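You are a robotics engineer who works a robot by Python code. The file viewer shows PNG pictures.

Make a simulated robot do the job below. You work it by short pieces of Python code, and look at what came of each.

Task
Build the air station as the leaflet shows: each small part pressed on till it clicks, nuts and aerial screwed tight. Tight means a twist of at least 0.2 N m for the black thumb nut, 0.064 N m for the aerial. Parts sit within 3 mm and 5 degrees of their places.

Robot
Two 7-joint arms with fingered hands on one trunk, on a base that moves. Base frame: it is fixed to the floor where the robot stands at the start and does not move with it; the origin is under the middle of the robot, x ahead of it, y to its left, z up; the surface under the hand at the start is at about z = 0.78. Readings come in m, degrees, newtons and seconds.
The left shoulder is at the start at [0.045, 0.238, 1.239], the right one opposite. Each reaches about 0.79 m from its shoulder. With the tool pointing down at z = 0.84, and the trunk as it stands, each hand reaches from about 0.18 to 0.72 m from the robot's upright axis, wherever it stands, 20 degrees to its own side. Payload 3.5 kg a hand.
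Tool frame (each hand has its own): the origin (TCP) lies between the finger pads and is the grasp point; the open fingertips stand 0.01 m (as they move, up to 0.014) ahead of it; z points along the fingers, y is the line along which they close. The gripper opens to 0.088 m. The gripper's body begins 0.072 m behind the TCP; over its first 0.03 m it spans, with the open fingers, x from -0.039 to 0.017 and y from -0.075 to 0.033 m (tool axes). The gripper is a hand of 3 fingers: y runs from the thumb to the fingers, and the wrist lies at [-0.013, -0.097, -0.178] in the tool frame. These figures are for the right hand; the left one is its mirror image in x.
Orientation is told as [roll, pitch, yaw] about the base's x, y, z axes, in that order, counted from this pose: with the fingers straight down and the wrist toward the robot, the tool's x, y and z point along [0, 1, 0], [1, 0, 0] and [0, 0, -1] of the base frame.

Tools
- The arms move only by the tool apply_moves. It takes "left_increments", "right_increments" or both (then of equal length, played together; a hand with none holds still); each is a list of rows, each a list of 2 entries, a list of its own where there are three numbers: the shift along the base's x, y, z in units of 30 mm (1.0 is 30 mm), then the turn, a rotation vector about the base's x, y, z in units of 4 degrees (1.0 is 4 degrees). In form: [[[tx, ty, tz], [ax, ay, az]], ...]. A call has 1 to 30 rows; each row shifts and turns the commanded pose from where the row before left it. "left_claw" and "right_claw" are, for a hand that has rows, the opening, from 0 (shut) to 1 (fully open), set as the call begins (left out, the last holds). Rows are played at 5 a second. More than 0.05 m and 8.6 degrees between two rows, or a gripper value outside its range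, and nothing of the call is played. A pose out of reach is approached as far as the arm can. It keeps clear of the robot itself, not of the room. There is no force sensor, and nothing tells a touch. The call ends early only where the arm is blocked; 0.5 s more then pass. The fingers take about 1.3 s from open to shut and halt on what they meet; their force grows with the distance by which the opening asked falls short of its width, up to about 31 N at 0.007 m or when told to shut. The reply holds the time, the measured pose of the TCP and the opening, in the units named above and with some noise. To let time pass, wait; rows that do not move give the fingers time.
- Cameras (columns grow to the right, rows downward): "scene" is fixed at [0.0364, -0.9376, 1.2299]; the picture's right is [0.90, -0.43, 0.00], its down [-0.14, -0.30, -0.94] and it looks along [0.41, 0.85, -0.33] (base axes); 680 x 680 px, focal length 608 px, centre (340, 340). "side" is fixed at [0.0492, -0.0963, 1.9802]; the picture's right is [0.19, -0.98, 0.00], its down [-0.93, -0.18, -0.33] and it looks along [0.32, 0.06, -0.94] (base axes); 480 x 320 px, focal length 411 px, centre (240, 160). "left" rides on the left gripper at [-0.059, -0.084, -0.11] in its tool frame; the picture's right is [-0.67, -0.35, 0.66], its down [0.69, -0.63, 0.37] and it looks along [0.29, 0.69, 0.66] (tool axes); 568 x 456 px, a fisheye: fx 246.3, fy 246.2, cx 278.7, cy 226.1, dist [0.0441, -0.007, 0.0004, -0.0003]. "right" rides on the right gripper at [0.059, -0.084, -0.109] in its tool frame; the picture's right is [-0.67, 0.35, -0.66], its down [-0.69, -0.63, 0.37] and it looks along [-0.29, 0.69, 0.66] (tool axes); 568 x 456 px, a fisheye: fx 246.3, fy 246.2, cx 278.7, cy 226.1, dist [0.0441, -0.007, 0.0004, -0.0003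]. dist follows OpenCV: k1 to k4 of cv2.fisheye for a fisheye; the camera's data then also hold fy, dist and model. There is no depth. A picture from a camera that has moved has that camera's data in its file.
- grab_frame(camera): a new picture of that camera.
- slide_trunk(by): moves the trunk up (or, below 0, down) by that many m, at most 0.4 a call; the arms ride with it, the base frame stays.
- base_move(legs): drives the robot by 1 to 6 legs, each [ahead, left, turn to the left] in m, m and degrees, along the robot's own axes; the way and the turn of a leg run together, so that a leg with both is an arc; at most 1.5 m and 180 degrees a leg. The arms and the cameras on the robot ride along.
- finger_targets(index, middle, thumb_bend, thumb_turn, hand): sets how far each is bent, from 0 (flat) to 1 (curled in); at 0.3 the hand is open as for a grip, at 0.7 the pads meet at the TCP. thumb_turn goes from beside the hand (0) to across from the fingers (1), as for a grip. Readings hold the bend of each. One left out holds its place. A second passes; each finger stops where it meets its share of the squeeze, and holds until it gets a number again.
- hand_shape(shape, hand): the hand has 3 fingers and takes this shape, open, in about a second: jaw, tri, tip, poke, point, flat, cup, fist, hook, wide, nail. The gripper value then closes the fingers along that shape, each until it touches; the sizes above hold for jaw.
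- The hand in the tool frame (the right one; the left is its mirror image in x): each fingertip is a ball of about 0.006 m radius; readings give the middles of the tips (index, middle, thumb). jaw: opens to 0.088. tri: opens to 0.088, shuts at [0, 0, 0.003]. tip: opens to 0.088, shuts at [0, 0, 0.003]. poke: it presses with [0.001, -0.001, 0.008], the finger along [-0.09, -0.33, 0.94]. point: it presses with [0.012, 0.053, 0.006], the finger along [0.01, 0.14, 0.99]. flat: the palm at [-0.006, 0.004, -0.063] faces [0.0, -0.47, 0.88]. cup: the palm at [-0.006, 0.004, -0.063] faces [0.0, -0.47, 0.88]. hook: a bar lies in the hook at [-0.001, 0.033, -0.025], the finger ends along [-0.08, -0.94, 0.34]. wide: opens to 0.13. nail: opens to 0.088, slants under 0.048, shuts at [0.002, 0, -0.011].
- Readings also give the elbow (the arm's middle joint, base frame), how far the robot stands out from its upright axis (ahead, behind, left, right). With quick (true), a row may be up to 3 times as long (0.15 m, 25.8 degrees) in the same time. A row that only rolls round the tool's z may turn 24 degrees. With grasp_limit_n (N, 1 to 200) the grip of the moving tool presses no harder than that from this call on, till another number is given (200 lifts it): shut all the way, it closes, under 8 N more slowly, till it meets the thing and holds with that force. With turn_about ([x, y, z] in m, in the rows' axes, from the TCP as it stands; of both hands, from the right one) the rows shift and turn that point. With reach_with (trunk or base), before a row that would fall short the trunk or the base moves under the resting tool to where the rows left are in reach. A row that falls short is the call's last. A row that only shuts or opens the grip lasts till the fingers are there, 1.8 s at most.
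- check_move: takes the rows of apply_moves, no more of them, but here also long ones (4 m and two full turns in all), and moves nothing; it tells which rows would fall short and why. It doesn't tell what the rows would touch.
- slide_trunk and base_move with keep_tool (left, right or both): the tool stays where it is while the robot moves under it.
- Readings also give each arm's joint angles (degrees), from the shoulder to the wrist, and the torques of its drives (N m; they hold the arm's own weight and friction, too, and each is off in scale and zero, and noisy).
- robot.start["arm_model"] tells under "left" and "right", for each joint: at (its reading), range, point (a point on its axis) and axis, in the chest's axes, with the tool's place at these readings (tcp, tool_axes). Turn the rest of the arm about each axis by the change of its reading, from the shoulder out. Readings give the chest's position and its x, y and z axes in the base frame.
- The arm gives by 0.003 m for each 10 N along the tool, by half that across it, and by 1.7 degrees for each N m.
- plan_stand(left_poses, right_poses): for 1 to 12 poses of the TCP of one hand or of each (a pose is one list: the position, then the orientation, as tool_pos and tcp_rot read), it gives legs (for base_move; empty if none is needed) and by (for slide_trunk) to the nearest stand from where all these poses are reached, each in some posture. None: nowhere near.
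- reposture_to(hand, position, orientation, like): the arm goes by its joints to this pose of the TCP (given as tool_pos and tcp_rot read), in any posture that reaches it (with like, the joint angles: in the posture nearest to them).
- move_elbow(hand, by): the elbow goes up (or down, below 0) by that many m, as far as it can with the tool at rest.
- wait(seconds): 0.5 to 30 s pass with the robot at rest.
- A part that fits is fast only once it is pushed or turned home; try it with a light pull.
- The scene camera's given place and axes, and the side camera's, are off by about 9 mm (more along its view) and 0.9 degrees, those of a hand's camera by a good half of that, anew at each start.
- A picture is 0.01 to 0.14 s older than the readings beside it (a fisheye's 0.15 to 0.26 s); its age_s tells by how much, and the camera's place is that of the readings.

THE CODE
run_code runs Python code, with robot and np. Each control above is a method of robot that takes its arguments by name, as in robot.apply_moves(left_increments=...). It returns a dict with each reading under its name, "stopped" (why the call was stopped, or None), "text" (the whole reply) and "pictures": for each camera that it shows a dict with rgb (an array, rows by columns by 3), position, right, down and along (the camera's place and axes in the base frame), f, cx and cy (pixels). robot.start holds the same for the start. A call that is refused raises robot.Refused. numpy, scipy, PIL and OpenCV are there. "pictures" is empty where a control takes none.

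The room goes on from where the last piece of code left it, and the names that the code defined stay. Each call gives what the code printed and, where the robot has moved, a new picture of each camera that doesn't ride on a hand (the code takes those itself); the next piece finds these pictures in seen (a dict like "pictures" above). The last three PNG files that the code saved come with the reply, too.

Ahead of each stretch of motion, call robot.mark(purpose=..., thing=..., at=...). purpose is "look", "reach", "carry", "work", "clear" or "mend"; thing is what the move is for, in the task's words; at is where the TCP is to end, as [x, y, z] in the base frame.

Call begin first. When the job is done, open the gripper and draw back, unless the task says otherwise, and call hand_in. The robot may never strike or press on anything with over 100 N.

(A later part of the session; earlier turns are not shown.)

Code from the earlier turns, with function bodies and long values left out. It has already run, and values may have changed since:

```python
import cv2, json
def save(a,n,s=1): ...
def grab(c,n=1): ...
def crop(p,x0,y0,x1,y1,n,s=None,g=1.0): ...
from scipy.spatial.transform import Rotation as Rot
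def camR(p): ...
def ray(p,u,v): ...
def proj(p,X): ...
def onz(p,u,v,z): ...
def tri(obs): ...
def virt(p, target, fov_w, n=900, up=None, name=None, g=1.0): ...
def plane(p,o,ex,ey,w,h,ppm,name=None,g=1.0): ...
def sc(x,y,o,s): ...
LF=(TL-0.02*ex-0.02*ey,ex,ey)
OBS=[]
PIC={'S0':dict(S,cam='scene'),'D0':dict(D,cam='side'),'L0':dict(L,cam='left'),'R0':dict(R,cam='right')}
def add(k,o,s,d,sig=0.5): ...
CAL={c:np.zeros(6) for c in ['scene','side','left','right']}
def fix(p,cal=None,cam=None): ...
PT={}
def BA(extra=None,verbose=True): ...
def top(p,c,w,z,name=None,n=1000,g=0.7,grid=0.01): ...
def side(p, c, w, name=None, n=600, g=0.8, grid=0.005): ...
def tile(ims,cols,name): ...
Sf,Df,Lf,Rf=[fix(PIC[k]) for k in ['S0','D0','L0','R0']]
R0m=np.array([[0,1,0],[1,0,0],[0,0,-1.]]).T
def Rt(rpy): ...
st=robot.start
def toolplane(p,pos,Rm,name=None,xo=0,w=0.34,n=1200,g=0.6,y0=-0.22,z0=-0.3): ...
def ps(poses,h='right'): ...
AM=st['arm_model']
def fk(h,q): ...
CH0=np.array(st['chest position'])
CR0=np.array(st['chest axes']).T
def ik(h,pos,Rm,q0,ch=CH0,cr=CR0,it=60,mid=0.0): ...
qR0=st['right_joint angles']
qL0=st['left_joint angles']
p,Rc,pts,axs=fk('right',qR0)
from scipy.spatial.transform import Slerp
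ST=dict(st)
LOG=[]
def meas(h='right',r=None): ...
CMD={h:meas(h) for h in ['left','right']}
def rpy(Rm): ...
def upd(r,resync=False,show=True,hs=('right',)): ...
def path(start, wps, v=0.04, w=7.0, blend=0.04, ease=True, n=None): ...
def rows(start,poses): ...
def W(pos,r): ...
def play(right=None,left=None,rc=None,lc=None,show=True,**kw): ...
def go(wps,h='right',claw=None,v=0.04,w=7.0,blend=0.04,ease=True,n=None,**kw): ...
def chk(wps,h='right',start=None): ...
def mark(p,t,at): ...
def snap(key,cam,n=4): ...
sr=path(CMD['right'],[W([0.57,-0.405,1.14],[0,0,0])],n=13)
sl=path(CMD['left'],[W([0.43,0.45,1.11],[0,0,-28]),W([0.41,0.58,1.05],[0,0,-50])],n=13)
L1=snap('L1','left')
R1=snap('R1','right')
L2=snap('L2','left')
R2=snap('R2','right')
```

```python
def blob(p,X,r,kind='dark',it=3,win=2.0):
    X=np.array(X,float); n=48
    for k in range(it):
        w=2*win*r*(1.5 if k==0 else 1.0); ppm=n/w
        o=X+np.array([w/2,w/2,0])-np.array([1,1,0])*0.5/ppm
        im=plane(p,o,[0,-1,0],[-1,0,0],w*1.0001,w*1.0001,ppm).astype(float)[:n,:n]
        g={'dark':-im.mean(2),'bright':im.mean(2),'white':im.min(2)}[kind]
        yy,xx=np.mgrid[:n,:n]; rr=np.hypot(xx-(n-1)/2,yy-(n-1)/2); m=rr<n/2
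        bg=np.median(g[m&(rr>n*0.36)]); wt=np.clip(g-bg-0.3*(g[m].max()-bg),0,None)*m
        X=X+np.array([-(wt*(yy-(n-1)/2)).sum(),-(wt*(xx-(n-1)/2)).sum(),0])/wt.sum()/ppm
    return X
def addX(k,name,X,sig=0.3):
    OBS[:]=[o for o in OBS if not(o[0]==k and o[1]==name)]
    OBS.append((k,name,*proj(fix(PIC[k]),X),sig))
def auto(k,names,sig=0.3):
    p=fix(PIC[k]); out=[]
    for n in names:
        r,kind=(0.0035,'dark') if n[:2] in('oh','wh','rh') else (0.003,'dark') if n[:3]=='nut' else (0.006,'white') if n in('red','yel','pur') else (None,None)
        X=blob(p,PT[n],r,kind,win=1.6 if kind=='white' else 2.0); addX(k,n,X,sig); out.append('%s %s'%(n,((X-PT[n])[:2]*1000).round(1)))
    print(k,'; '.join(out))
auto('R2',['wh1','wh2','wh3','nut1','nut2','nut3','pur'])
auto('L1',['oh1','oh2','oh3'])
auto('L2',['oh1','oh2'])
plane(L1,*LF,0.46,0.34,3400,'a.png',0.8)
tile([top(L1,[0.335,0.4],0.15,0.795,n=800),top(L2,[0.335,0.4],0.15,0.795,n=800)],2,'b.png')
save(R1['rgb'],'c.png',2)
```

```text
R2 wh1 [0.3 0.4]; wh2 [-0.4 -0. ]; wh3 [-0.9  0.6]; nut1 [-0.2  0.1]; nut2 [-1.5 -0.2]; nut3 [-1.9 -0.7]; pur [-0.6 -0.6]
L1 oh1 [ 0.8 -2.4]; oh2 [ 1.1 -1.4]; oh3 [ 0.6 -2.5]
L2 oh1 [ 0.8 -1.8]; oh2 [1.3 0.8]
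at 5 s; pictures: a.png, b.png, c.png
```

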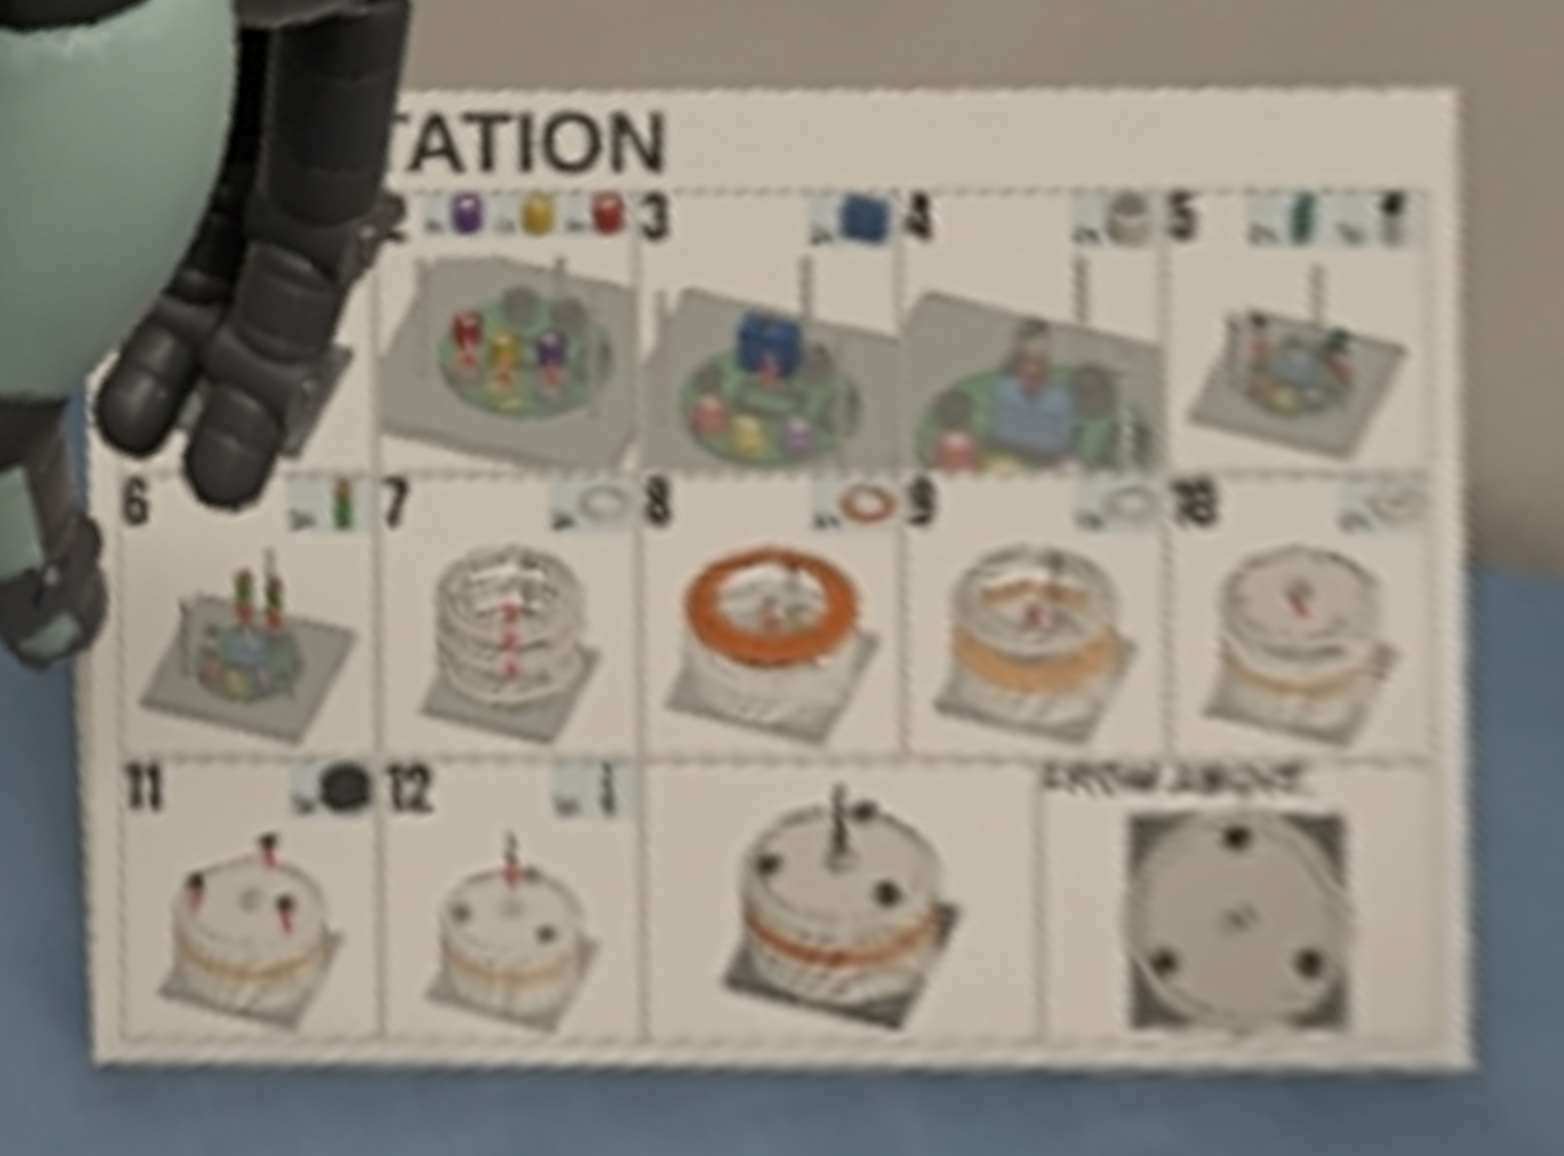

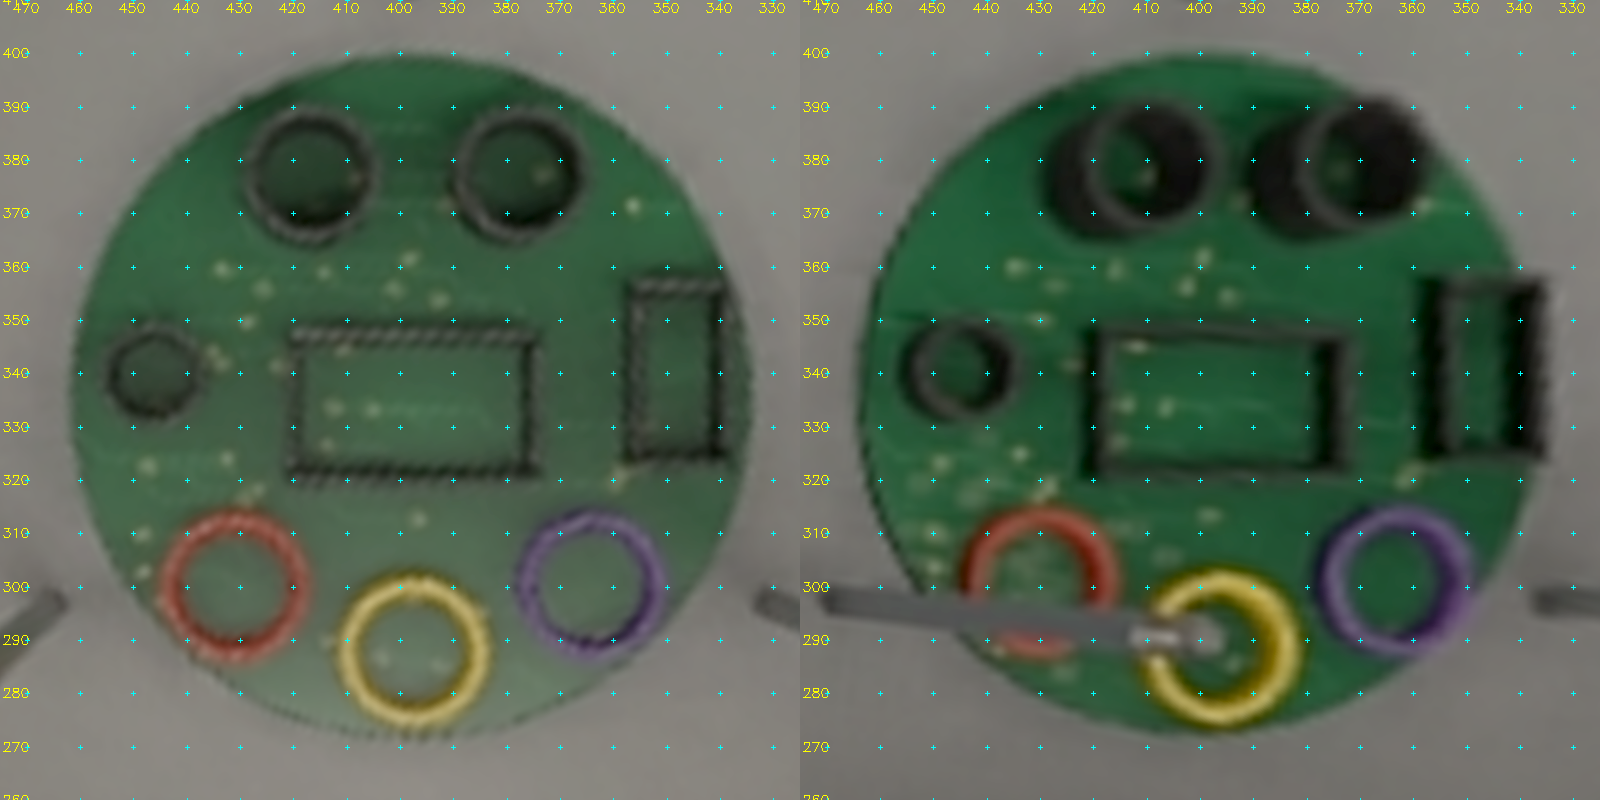

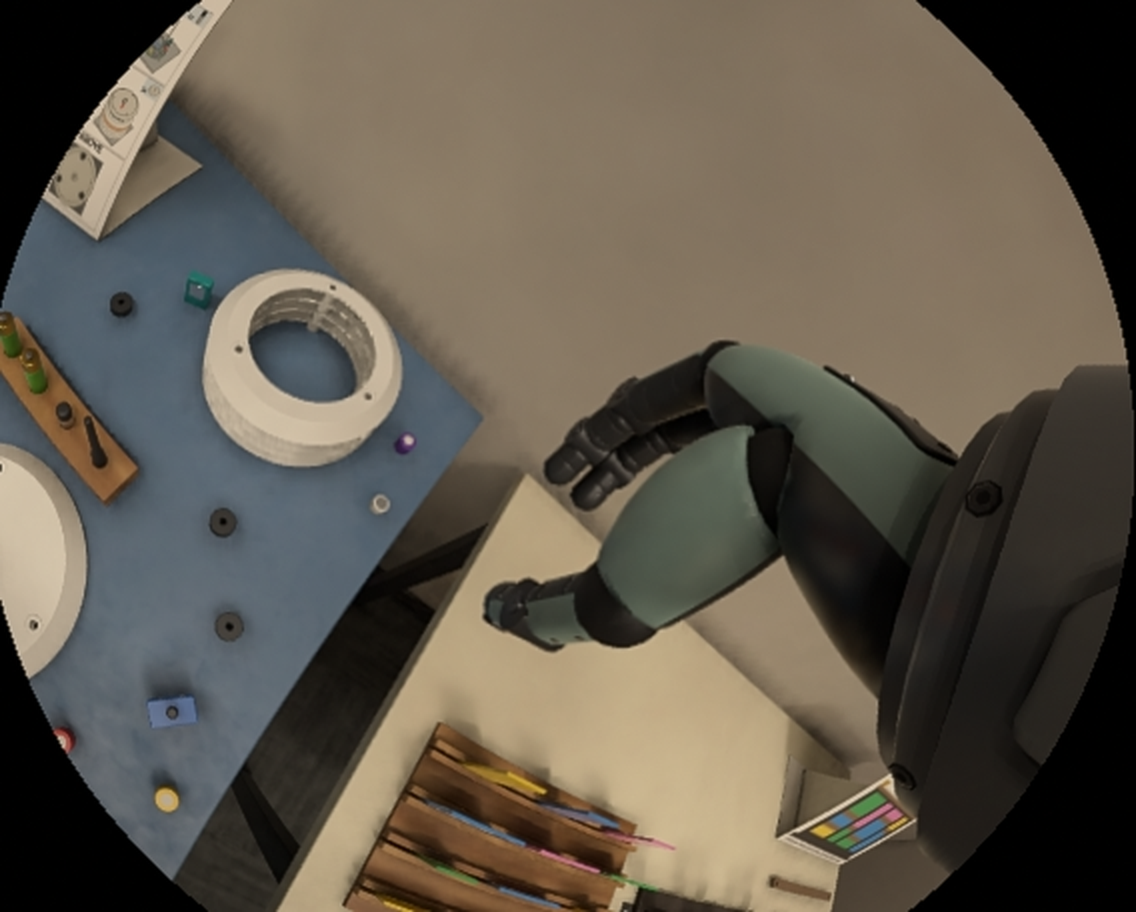

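```python
DP={}
def fix(p,cal=None,cam=None,dp=None):
    c=CAL[cam or p['cam']] if cal is None else cal
    if dp is None: dp=DP.get(p.get('key'),np.zeros(6))
    c=c+dp
    M=camR(p); q=dict(p); q['position']=p['position']+M@c[:3]; M2=M@Rot.from_rotvec(c[3:]).as_matrix()
    q['right'],q['down'],q['along']=M2.T; return q
def snap(key,cam,n=4):
    p=grab(cam,n); p['cam']=cam; p['st']=dict(ST); p['key']=key; PIC[key]=p; DP.pop(key,None); OBS[:]=[o for o in OBS if o[0]!=key]; return fix(p)
for k in PIC: PIC[k]['key']=k
F=lambda k: fix(PIC[k])
EXTRA=[]  # (point name, axis, value, sigma)
SAMEZ=[]
def BA(verbose=True,sp=0.0004,sr=0.08):
    cnt={}
    for o in OBS: cnt[o[1]]=cnt.get(o[1],0)+1
    names=sorted(n for n in cnt if cnt[n]>=2); obs=[o for o in OBS if o[1] in names]
    for n in names:
        if n not in PT: PT[n]=tri([(F(o[0]),o[2],o[3]) for o in obs if o[1]==n])[0]
    cams=list(CAL); keys=sorted({o[0] for o in obs}); hk=[k for k in keys if PIC[k]['cam'] in('left','right')]
    ci={c:6*i for i,c in enumerate(cams)}; ki={k:24+6*i for i,k in enumerate(hk)}; b=24+6*len(hk); pi={n:b+3*i for i,n in enumerate(names)}; N=b+3*len(names)
    for k in hk: DP.setdefault(k,np.zeros(6))
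    G={k:[o for o in obs if o[0]==k] for k in keys}
    for it in range(6):
        H=np.zeros((N,N)); g=np.zeros(N); E={}
        for k in keys:
            X=np.array([PT[o[1]] for o in G[k]]); uv=np.array([o[2:4] for o in G[k]]); sg=np.array([o[4] for o in G[k]]); c=CAL[PIC[k]['cam']]
            p=F(k); f0=proj(p,X); e=f0-uv; E[k]=e
            Jc=np.stack([(proj(fix(PIC[k],c+1e-6*np.eye(6)[j]),X)-f0)/1e-6 for j in range(6)],-1)
            Jx=np.stack([(proj(p,X+1e-6*np.eye(3)[j])-f0)/1e-6 for j in range(3)],-1)
            for i,o in enumerate(G[k]):
                idx=list(range(ci[PIC[k]['cam']],ci[PIC[k]['cam']]+6))+list(range(pi[o[1]],pi[o[1]]+3)); J=[Jc[i],Jx[i]]
                if k in ki: idx+=list(range(ki[k],ki[k]+6)); J.append(Jc[i])
                J=np.concatenate(J,1); w=1/sg[i]**2/(1+(np.linalg.norm(e[i])/sg[i]/2.5)**2) if it>0 else 1/sg[i]**2
                H[np.ix_(idx,idx)]+=w*J.T@J; g[idx]+=w*J.T@e[i]
        def prior(i,val,s):
            n=len(val); H[range(i,i+n),range(i,i+n)]+=1/s**2; g[i:i+n]+=val/s**2
        for c in cams: prior(ci[c],CAL[c],(1 if c in('scene','side') else 0.55)*np.array([.005,.005,.008,.009,.009,.009]))
        for k in hk: prior(ki[k],DP[k],PIC[k].get('loose',1)*np.array([sp]*3+[np.radians(sr)]*3))
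        for n,a,v,s in EXTRA:
            if n in pi: prior(pi[n]+a,np.array([PT[n][a]-v]),np.array([s]))
        for grp in SAMEZ:
            grp=[n for n in grp if n in pi]
            for a_ in range(len(grp)):
                for b_ in range(a_):
                    i,j=pi[grp[a_]]+2,pi[grp[b_]]+2; w=1/0.0001**2/len(grp); d=PT[grp[a_]][2]-PT[grp[b_]][2]
                    H[i,i]+=w;H[j,j]+=w;H[i,j]-=w;H[j,i]-=w;g[i]+=w*d;g[j]-=w*d
        H+=np.eye(N)*1/0.05**2; dx=-np.linalg.solve(H,g)
        for c in cams: CAL[c]=CAL[c]+dx[ci[c]:ci[c]+6]
        for k in hk: DP[k]=DP[k]+dx[ki[k]:ki[k]+6]
        for n in names: PT[n]=PT[n]+dx[pi[n]:pi[n]+3]
    global SD; sd=np.sqrt(np.diag(np.linalg.inv(H))); SD={n:sd[pi[n]:pi[n]+3] for n in names}
    if verbose:
        for c in cams: print(c,(CAL[c][:3]*1000).round(1),np.degrees(CAL[c][3:]).round(2),'sd',(sd[ci[c]:ci[c]+3]*1000).round(1))
        for k in (keys if verbose is True else verbose):
            print(k,'rms',np.sqrt((E[k]**2).mean()).round(2),(DP[k][:3]*1000).round(1) if k in DP else '',np.degrees(DP[k][3:]).round(2) if k in DP else '',[(o[1],ee.round(1).tolist()) for o,ee in zip(G[k],E[k]) if np.abs(ee).max()>0.9])
def show(ns):
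    for n in ns: print(n,PT[n],(SD[n]*1000).round(1) if n in SD else '')
CH={'dark':lambda im:-im.mean(2),'bright':lambda im:im.mean(2),'white':lambda im:im.min(2),'gold':lambda im:im[...,0]}
def patch(p,X,w,n):
    ppm=n/w; o=np.array(X)+np.array([w/2,w/2,0])-np.array([1,1,0])*0.5/ppm
    return plane(p,o,[0,-1,0],[-1,0,0],w*1.0001,w*1.0001,ppm).astype(float)[:n,:n]
def blob(p,X,r,kind='dark',it=3,win=2.0):
    X=np.array(X,float); n=48
    for k in range(it):
        w=2*win*r*(1.4 if k==0 else 1.0); ppm=n/w; g=CH[kind](patch(p,X,w,n))
        yy,xx=np.mgrid[:n,:n]; rr=np.hypot(xx-(n-1)/2,yy-(n-1)/2); m=rr<n/2
        bg=np.median(g[m&(rr>n*0.36)]); wt=np.clip(g-bg-0.3*(g[m].max()-bg),0,None)*m
        X=X+np.array([-(wt*(yy-(n-1)/2)).sum(),-(wt*(xx-(n-1)/2)).sum(),0])/max(wt.sum(),1e-9)/ppm
    return X
def ringfit(p,X,r,wd=0.0012,kind='bright',srch=0.003):
    n=200; w=2*(r+srch+3*wd); ppm=n/w; g=CH[kind](patch(p,X,w,n)).astype(np.float32)
    m=int((r+2.5*wd)*ppm); yy,xx=np.mgrid[-m:m,-m:m]+0.5; d=(np.hypot(xx,yy)/ppm-r)/wd; T=((1-d*d)*np.exp(-d*d/2)).astype(np.float32); T-=T.mean()
    c=cv2.matchTemplate(g,T,cv2.TM_CCORR); i,j=np.unravel_index(c.argmax(),c.shape)
    return np.array(X)+np.array([-(i+m-n/2),-(j+m-n/2),0])/ppm
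dots=[(371.3,356.3),(361.3,398.3),(356,401),(353.7,393),(359.5,433.4),(355.8,425.6),(324,432.5),(322.6,447.5),(312.7,396.5),(333.3,405)]
for i,(x,y) in enumerate(dots):
    X=blob(L1,[x/1000,y/1000,0.795],0.001,'gold'); addX('L1','d%d'%i,X,0.3); PT['d%d'%i]=onz(L1,*proj(L1,X),0.79)
    if i!=0:
        X=blob(L2,[x/1000+.0004,y/1000+0.0013,0.795],0.001,'gold'); addX('L2','d%d'%i,X,0.3)
    if i<4:
        X=blob(Lf,[x/1000,y/1000+0.001,0.795],0.0012,'gold'); addX('L0','d%d'%i,X,0.4)
def px(x,y,z=0.795): return np.array([0.41-y/5333.3,0.475-x/5333.3,z])
for k,p,d in [('L1',L1,dict(s_red=(235,585),s_yel=(413,650),s_pur=(591,585),s_probe=(155,375),s_b1=(310,176),s_b2=(518,176))),('L2',L2,dict(s_yel=(422,648),s_pur=(599,580),s_red=(240,580),s_probe=(165,367),s_b1=(352,162),s_b2=(566,162))),('L0',Lf,dict(s_yel=(394,650),s_pur=(576,586),s_b1=(255,190),s_b2=(470,188)))]:
    for n,xy in d.items():
        X=ringfit(p,px(*xy),{'s_p':0.0085,'s_b':0.0108}.get(n[:3],0.0123) if n!='s_pur' else 0.0123,srch=0.002); addX(k,n,X,0.4); print(k,n,((X-px(*xy))*1000).round(1))
add('L1',(0,0),2,dict(pl1=(885,480),pl0=(786,690),pl2=(1101,556),pl3=(992,803),rodB0=(1022,570),rodC0=(859,594),rodA0=(949,735),rodB=(1053,531),rodC=(835,570),rodA=(954,762)),0.7)
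add('L2',(0,0),2,dict(pl1=(773,310),pl0=(776,513),pl2=(979,264),pl3=(1032,490),rodB0=(919,305),rodC0=(799,398),rodA0=(947,457),rodB=(896,199),rodC=(746,316),rodA=(944,370)),0.7)
auto('R1',['wh1','wh2','wh3','nut1','nut2','nut3','pur','yel','rh2'])
auto('R0',['wh1','wh2','wh3','nut2','nut3','pur','yel','red','rh1','rh2'])
SAMEZ[:]=[['d%d'%i for i in range(10)],['s_red','s_yel','s_pur'],['s_b1','s_b2'],['pl0','pl1','pl2','pl3','rodA0','rodB0','rodC0'],['rodA','rodB','rodC'],['red','yel','pur'],['nut1','nut2','nut3'],['wh1','wh2','wh3'],['oh1','oh2','oh3'],['rh1','rh2','rh3']]
BA(); show(['pur','yel','red','cap','d1','s_red','s_yel','s_pur','s_probe','s_b1','s_b2','pl0','rodA','rodB','rodC','rodA0','rodB0','rodC0','wh1','oh1','rh1'])
```

```text
L1 s_red [-0.5  0.2  0. ]
L1 s_yel [-0.4 -0.2  0. ]
L1 s_pur [-0.5 -0.5  0. ]
L1 s_probe [-2.7  2.7  0. ]
L1 s_b1 [0.7 0.2 0. ]
L1 s_b2 [ 0.3 -1.5  0. ]
L2 s_yel [0.  0.2 0. ]
L2 s_pur [-0.4 -0.2  0. ]
L2 s_red [-0.4 -0.7  0. ]
L2 s_probe [-0.7 -1.4  0. ]
L2 s_b1 [-1.  -0.5  0. ]
L2 s_b2 [-2.6 -0.3  0. ]
L0 s_yel [-1.3  1.1  0. ]
L0 s_pur [ 2.7 -2.7  0. ]
L0 s_b1 [-2.6  2.3  0. ]
L0 s_b2 [-0.3  0.5  0. ]
R1 wh1 [-0.7  0. ]; wh2 [-0.9 -0.7]; wh3 [-1.5 -0. ]; nut1 [-1.6 -0.5]; nut2 [-1.7 -0.8]; nut3 [-2.  -1.5]; pur [-1.  -0.5]; yel [-2.8 -0.7]; rh2 [-1.6 -0.5]
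R0 wh1 [1. 1.]; wh2 [0.7 0.9]; wh3 [-0.3  0.6]; nut2 [ 0.4 -0. ]; nut3 [ 0.3 -0.6]; pur [0.8 0.2]; yel [-0.5 -0.1]; red [-0.4  0.1]; rh1 [-0.1  0.6]; rh2 [-0.3 -0.2]
scene [ 2.9  4.2 13.3] [-0.25  0.62 -0.72] sd [2.9 2.8 3.3]
side [ 2.  -2.4 12.3] [ 0.28  0.27 -0.13] sd [3.7 3.8 3.1]
left [-3.4  1.7 -2.1] [-0.   -0.2  -0.36] sd [1.7 1.5 2.3]
right [ 1.3  2.5 -3.3] [-0.27 -0.01  0.32] sd [1.9 2.1 2.2]
D0 rms 0.24   []
L0 rms 0.49 [ 0.1 -0.  -0.1] [-0.01  0.01 -0.06] [('s_pur', [-0.8, 2.4]), ('s_b1', [0.1, -1.0])]
L1 rms 0.25 [-0.2  0.2  0.1] [-0.   -0.03  0.08] []
L2 rms 0.32 [ 0.  -0.1 -0. ] [ 0.01 -0.   -0.05] [('s_b2', [-1.2, -0.2]), ('pl2', [-1.1, 0.0])]
R0 rms 0.21 [ 0.1  0.2 -0.1] [-0.08 -0.    0.01] []
R1 rms 0.08 [-0.  -0.2  0.1] [0.04 0.02 0.05] []
R2 rms 0.07 [-0.  0. -0.] [ 0.02 -0.02 -0.03] []
S0 rms 0.25   []
pur [ 0.7067 -0.3932  0.801 ] [2.2 2.  2.3]
yel [ 0.2714 -0.4111  0.801 ] [2.1 2.1 2.3]
red [ 0.2538 -0.3154  0.801 ] [2.  2.  2.3]
cap [ 0.6264 -0.4151  0.794 ] [2.4 2.2 2.6]
d1 [0.3622 0.3988 0.7964] [1.6 1.4 2.4]
s_red [0.3013 0.4314 0.8018] [1.7 1.4 2.5]
s_yel [0.2893 0.3985 0.8018] [1.7 1.4 2.5]
s_pur [0.3014 0.3649 0.8018] [1.7 1.5 2.5]
s_probe [0.3388 0.4484 0.8109] [1.6 1.5 3.1]
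s_b1 [0.3757 0.4182 0.8154] [1.6 1.4 2.5]
s_b2 [0.376  0.3792 0.8154] [1.6 1.4 2.5]
pl0 [0.4346 0.4979 0.7909] [1.6 1.5 2.4]
rodA [0.2968 0.466  0.9122] [1.7 1.5 2.3]
rodB [0.297  0.3306 0.9122] [1.7 1.5 2.3]
rodC [0.4142 0.3987 0.9122] [1.5 1.3 2.3]
rodA0 [0.2974 0.4665 0.7909] [1.9 1.6 2.4]
rodB0 [0.2975 0.3305 0.7909] [1.7 1.5 2.4]
rodC0 [0.4151 0.3985 0.7909] [1.6 1.4 2.4]
wh1 [ 0.7417 -0.2127  0.8562] [2.1 1.7 2.3]
oh1 [0.4267 0.1836 0.7977] [1.6 1.4 2.3]
rh1 [ 0.3766 -0.1237  0.7992] [1.8 1.8 2.3]
at 5 s; pictures: none, as the robot has not moved
```

```python
S2=snap('S2','scene')
def tipsW(s,h='right'): 
    p,Rm=meas(h,s); return p+np.array(s[h+'_fingertips'])@Rm.T
def zoom(p,c,w,draws=(),n=700,g=0.6,name=None,up=None):
    q=virt(p,c,w,n,g=g,up=up); im=q['rgb'].copy()
    for d in draws:
        col=d[-1]
        if d[0]=='ball':
            u=proj(q,d[1]); r=d[2]*q['f']/np.linalg.norm(d[1]-q['position']); cv2.circle(im,tuple(np.round(u*16).astype(int).tolist()),int(r*16),col,1,cv2.LINE_AA,4)
        elif d[0]=='circ':
            t=np.linspace(0,2*np.pi,37); Rm=d[3] if len(d)>4 else np.eye(3)
            U=proj(q,np.array(d[1])+d[2]*np.stack([np.cos(t),np.sin(t),0*t],1)@Rm.T)
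            for a,b in zip(U[:-1:2],U[1::2]): cv2.line(im,tuple(np.round(a*16).astype(int).tolist()),tuple(np.round(b*16).astype(int).tolist()),col,1,cv2.LINE_AA,4)
        elif d[0]=='line':
            U=proj(q,np.array(d[1])); cv2.polylines(im,[np.round(U*16).astype(np.int32)],False,col,1,cv2.LINE_AA,4)
        elif d[0]=='pt':
            u=proj(q,d[1]); cv2.drawMarker(im,tuple(np.round(u).astype(int).tolist()),col,cv2.MARKER_CROSS,9,1)
    q['im']=im
    if name: save(im,name)
    return q
Y=(255,255,0);CY=(0,255,255);MG=(255,0,255);GR=(0,255,0);RD=(255,0,0)
Z=[]
for k,s,h in [('R2',PIC['R2']['st'],'right'),('R0',st,'right'),('S2',ST,'right'),('S0',st,'right'),('L2',PIC['L2']['st'],'left'),('L0',st,'left')]:
    T=tipsW(s,h); Z.append(zoom(F(k),T.mean(0)*0.75+T[2]*.25,0.085 if k[1]=='2' else 0.13,[('ball',t,0.006,Y) for t in T],g=0.45))
tile([z['im'] for z in Z[:2]],2,'a.png');tile([z['im'] for z in Z[2:4]],2,'b.png');tile([z['im'] for z in Z[4:]],2,'c.png')
print(ST['right_fingertips'],PIC['R1']['st']['right_fingertips'])
```

```text
[[0.0047, 0.0251, 0.0035], [-0.0086, 0.0274, 0.0037], [0.0003, -0.0272, 0.0032]] [[0.0047, 0.0251, 0.0035], [-0.0086, 0.0274, 0.0037], [0.0003, -0.0272, 0.0032]]
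at 5 s; pictures: a.png, b.png, c.png
```

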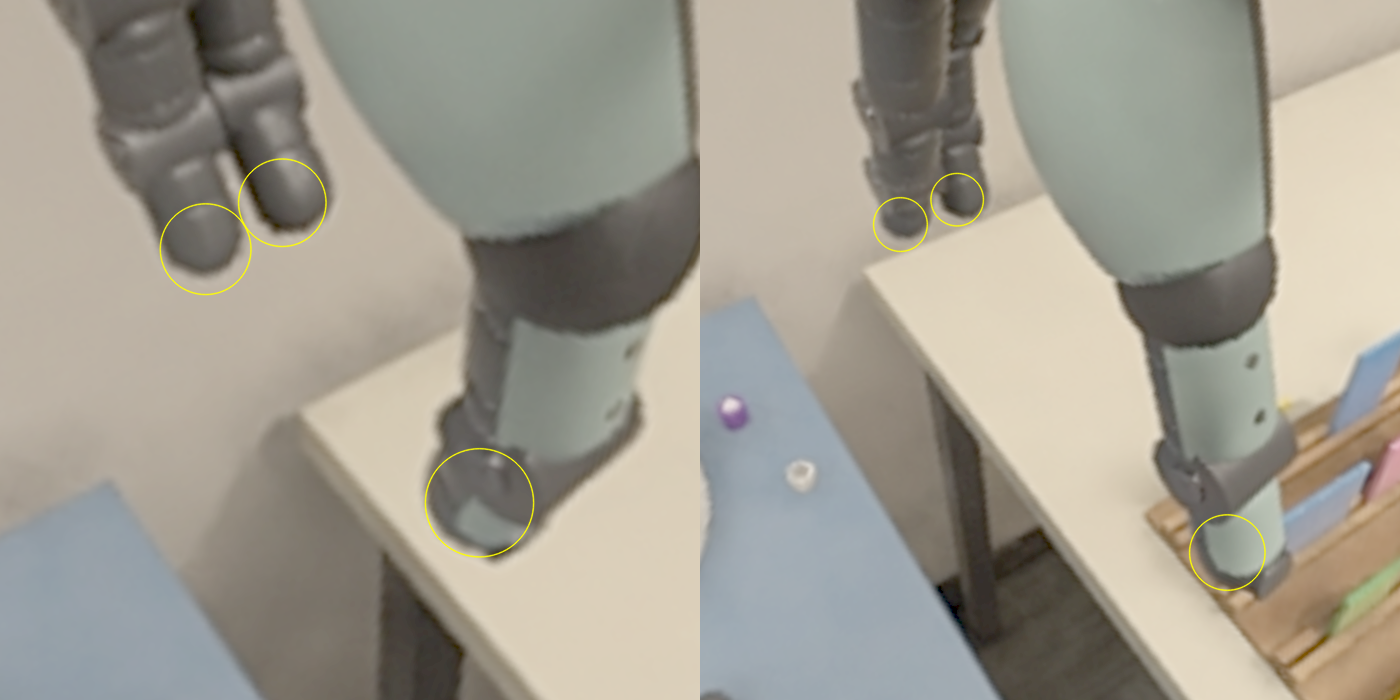

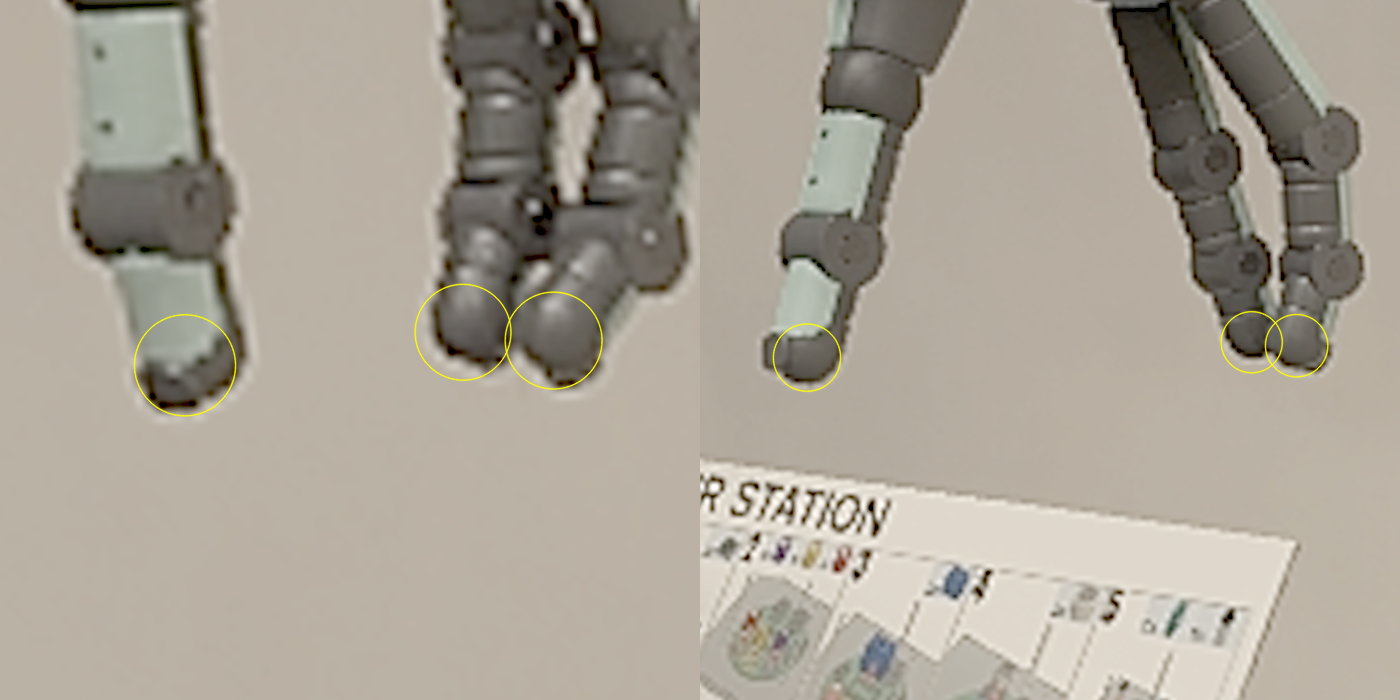

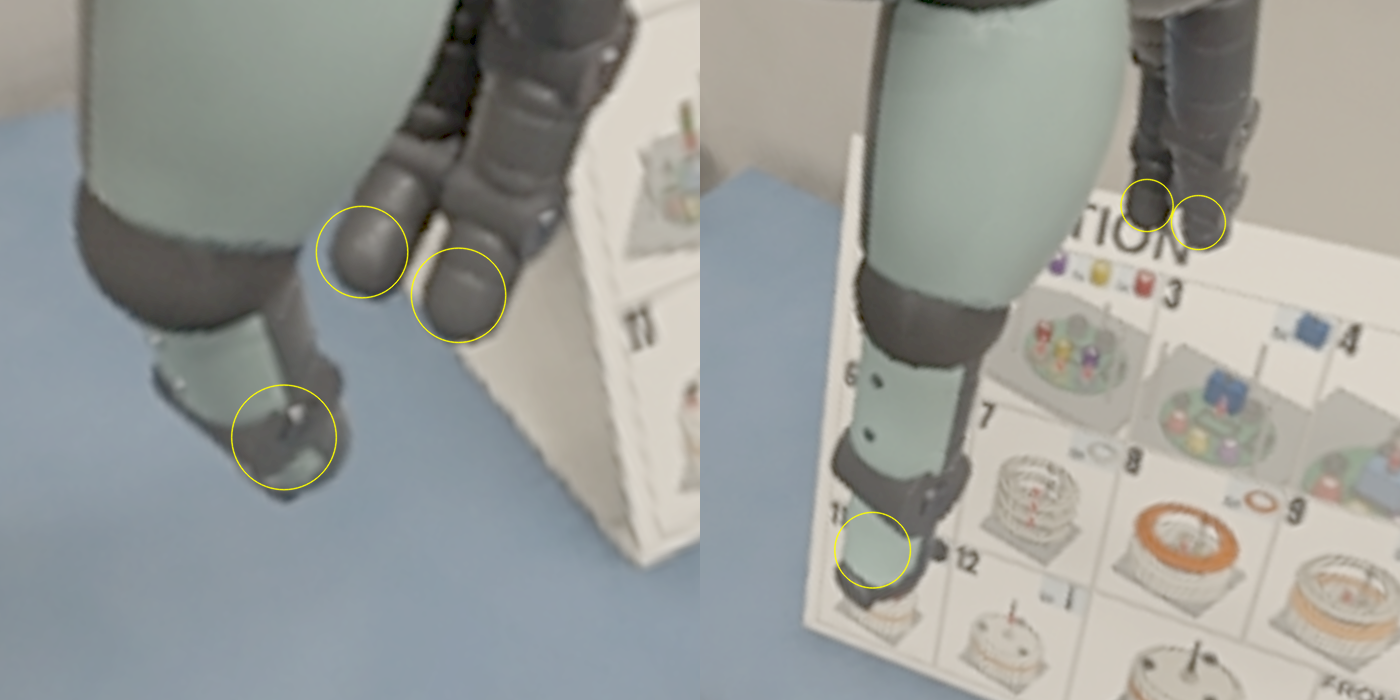

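```python
def addZ(k,name,q,x,y,sig=0.5):
    d=ray(q,x,y); X=q['position']+d*0.3; p=F(k)
    OBS[:]=[o for o in OBS if not(o[0]==k and o[1]==name)]
    OBS.append((k,name,*proj(q['src'] if 'src' in q else p,X),sig))
def known(k,name,q,x,y,X,sig=0.7,s=0.0005):
    addZ(k,name,q,x,y,sig*1.41); OBS.append(OBS[-1]); PT[name]=np.array(X,float); EXTRA[:]=[e for e in EXTRA if e[0]!=name]
    for a in range(3): EXTRA.append((name,a,X[a],s))
for z,(k,s,h),pts in zip(Z,[('R2',PIC['R2']['st'],'right'),('R0',st,'right'),('S2',ST,'right'),('S0',st,'right'),('L2',PIC['L2']['st'],'left'),('L0',st,'left')],[[(202,236),(288,192)],[(203,214),(262,195)],[(470,323),(560,340),(187,360)],[(552,334),(600,344),(108,355)],[(465,302),(372,258)],[(502,227),(449,207)]]):
    T=tipsW(s,h)
    for i,(x,y) in enumerate(pts): known(k,'tip_%s_%d'%(k,i),z,x,y,T[i],0.5)
OBS[:]=[o for o in OBS if not((o[0],o[1]) in [('L0','s_pur'),('L0','s_b1'),('L2','s_b2'),('L1','s_probe')])]
addX('L1','s_probe',onz(L1,*proj(L1,px(155,375)),0.795)) if False else OBS.append(('L1','s_probe',*proj(L1,px(155,375)),0.4))
OBS.append(('L2','s_b2',*proj(L2,px(566,162)),0.4))
BA(); show(['pur','yel','red','cap','d1','s_red','s_yel','s_pur','s_probe','s_b1','s_b2','pl0','rodA'])
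r=upd(robot.slide_trunk(by=-0.2),resync=True,hs=('right','left'))
print(ST['chest position'],ST['chest axes'],ST['trunk travel left (down, up)'])
```

```text
scene [ 2.3  4.7 15.3] [-0.21  0.64 -0.66] sd [1.  1.1 1.3]
side [ 2.1 -2.9 13.1] [ 0.28  0.22 -0.05] sd [3.6 3.8 1.7]
left [-4.6  2.4 -1.5] [ 0.04 -0.16 -0.31] sd [0.6 0.5 1.5]
right [-0.3  2.6 -3. ] [-0.26  0.    0.43] sd [0.6 0.5 1.1]
D0 rms 0.24   []
L0 rms 0.21 [ 0.1 -0.1  0. ] [ 0.    0.01 -0.07] []
L1 rms 0.23 [-0.2  0.2  0.1] [-0.01 -0.03  0.08] []
L2 rms 0.25 [-0.  -0.  -0.1] [ 0.01  0.01 -0.03] [('pl2', [-1.0, 0.0])]
R0 rms 0.22 [-0.   0.1 -0.1] [-0.07 -0.    0.01] []
R1 rms 0.08 [-0.  -0.2  0.1] [0.04 0.02 0.05] []
R2 rms 0.15 [ 0.   0.2 -0.1] [ 0.01 -0.02 -0.02] []
S0 rms 0.25   []
S2 rms 0.19   []
pur [ 0.7063 -0.392   0.8006] [1.  0.8 0.8]
yel [ 0.2716 -0.4093  0.8006] [0.9 0.8 0.8]
red [ 0.2541 -0.3137  0.8006] [0.9 0.9 0.8]
cap [ 0.6262 -0.4138  0.7936] [1.4 1.1 1.2]
d1 [0.3631 0.4    0.797 ] [1.  0.7 1. ]
s_red [0.3023 0.4327 0.8029] [1.1 0.8 1.2]
s_yel [0.2902 0.3998 0.8029] [1.1 0.8 1.2]
s_pur [0.3022 0.3666 0.8028] [1.1 0.9 1.2]
s_probe [0.3413 0.4472 0.806 ] [1.1 0.8 1.9]
s_b1 [0.3771 0.4188 0.8148] [1.1 0.8 1.2]
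s_b2 [0.3774 0.3805 0.8148] [1.  0.8 1.2]
pl0 [0.4355 0.4989 0.7913] [1.1 1.  1. ]
rodA [0.2979 0.4671 0.9126] [1.1 0.8 1. ]
t8.1 right [ 0.5675 -0.4035  0.945 ] [-0.1 -0.2 -0.3] err mm [0. 0. 0.] w 0.0399 q [-7, 125, 22, 99, 118, -52, 41] el [0.19, -0.48, 1.17]
t8.1 left [0.408  0.5821 0.8529] [ -0.2  -0.3 -49.9] err mm [0. 0. 0.] w 0.0173 q [-4, 80, 39, 78, 147, -110, -30] el [0.1, 0.54, 0.97]
[0.0661, 0.0007, 1.0177] [[0.9499, -0.0003, -0.3125], [0.0, 1.0, -0.0007], [0.3125, 0.0007, 0.9499]] [-0.107, 0.347]
at 8 s; pictures: scene, side
```

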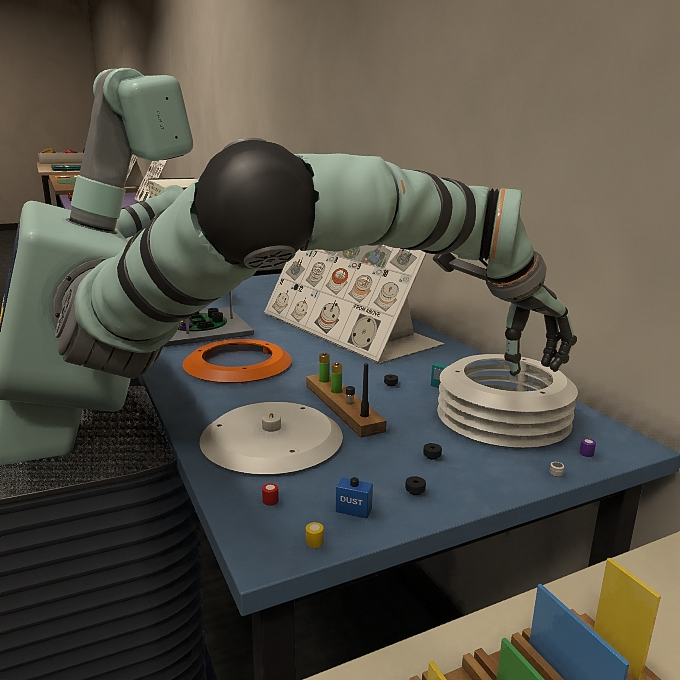

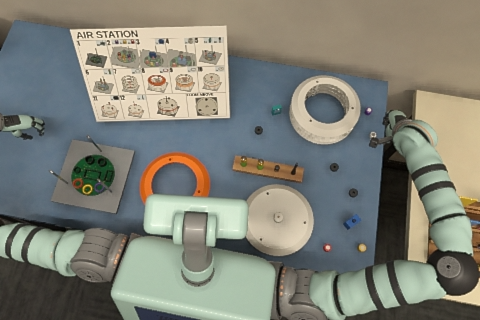

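```python
R3=snap('R3','right'); L3=snap('L3','left')
auto('R3',['wh1','wh2','wh3','nut1','nut2','pur'])
chk([W([0.706,-0.392,0.84],[0,0,5]),W([0.706,-0.392,0.797],[0,0,5])])
save(R3['rgb'],'a.png',2); save(L3['rgb'],'b.png',2)
zoom(R3,[0.64,-0.3,0.83],0.25,n=1100,g=0.8,name='c.png');
```

```text
R3 wh1 [-2.2  2.8]; wh2 [-2.9  2.7]; wh3 [-2.9  3.1]; nut1 [0. 0.]; nut2 [-3.2  2.7]; pur [-2.9  2.7]
right hand would fall short: row 1, 2 (row 1: joint 1, 2 at its end (1 is at the shoulder); short by 0.015 m and 0.0 degrees; another posture of the arm reaches the last pose; with reach_with the robot looks for a place from which the rows are in reach)
right fingertips at the last pose, as now bent (base frame): [[0.733, -0.385, 0.792], [0.735, -0.399, 0.79], [0.68, -0.395, 0.793]]
at 8 s; pictures: scene, side, a.png, b.png, c.png
```

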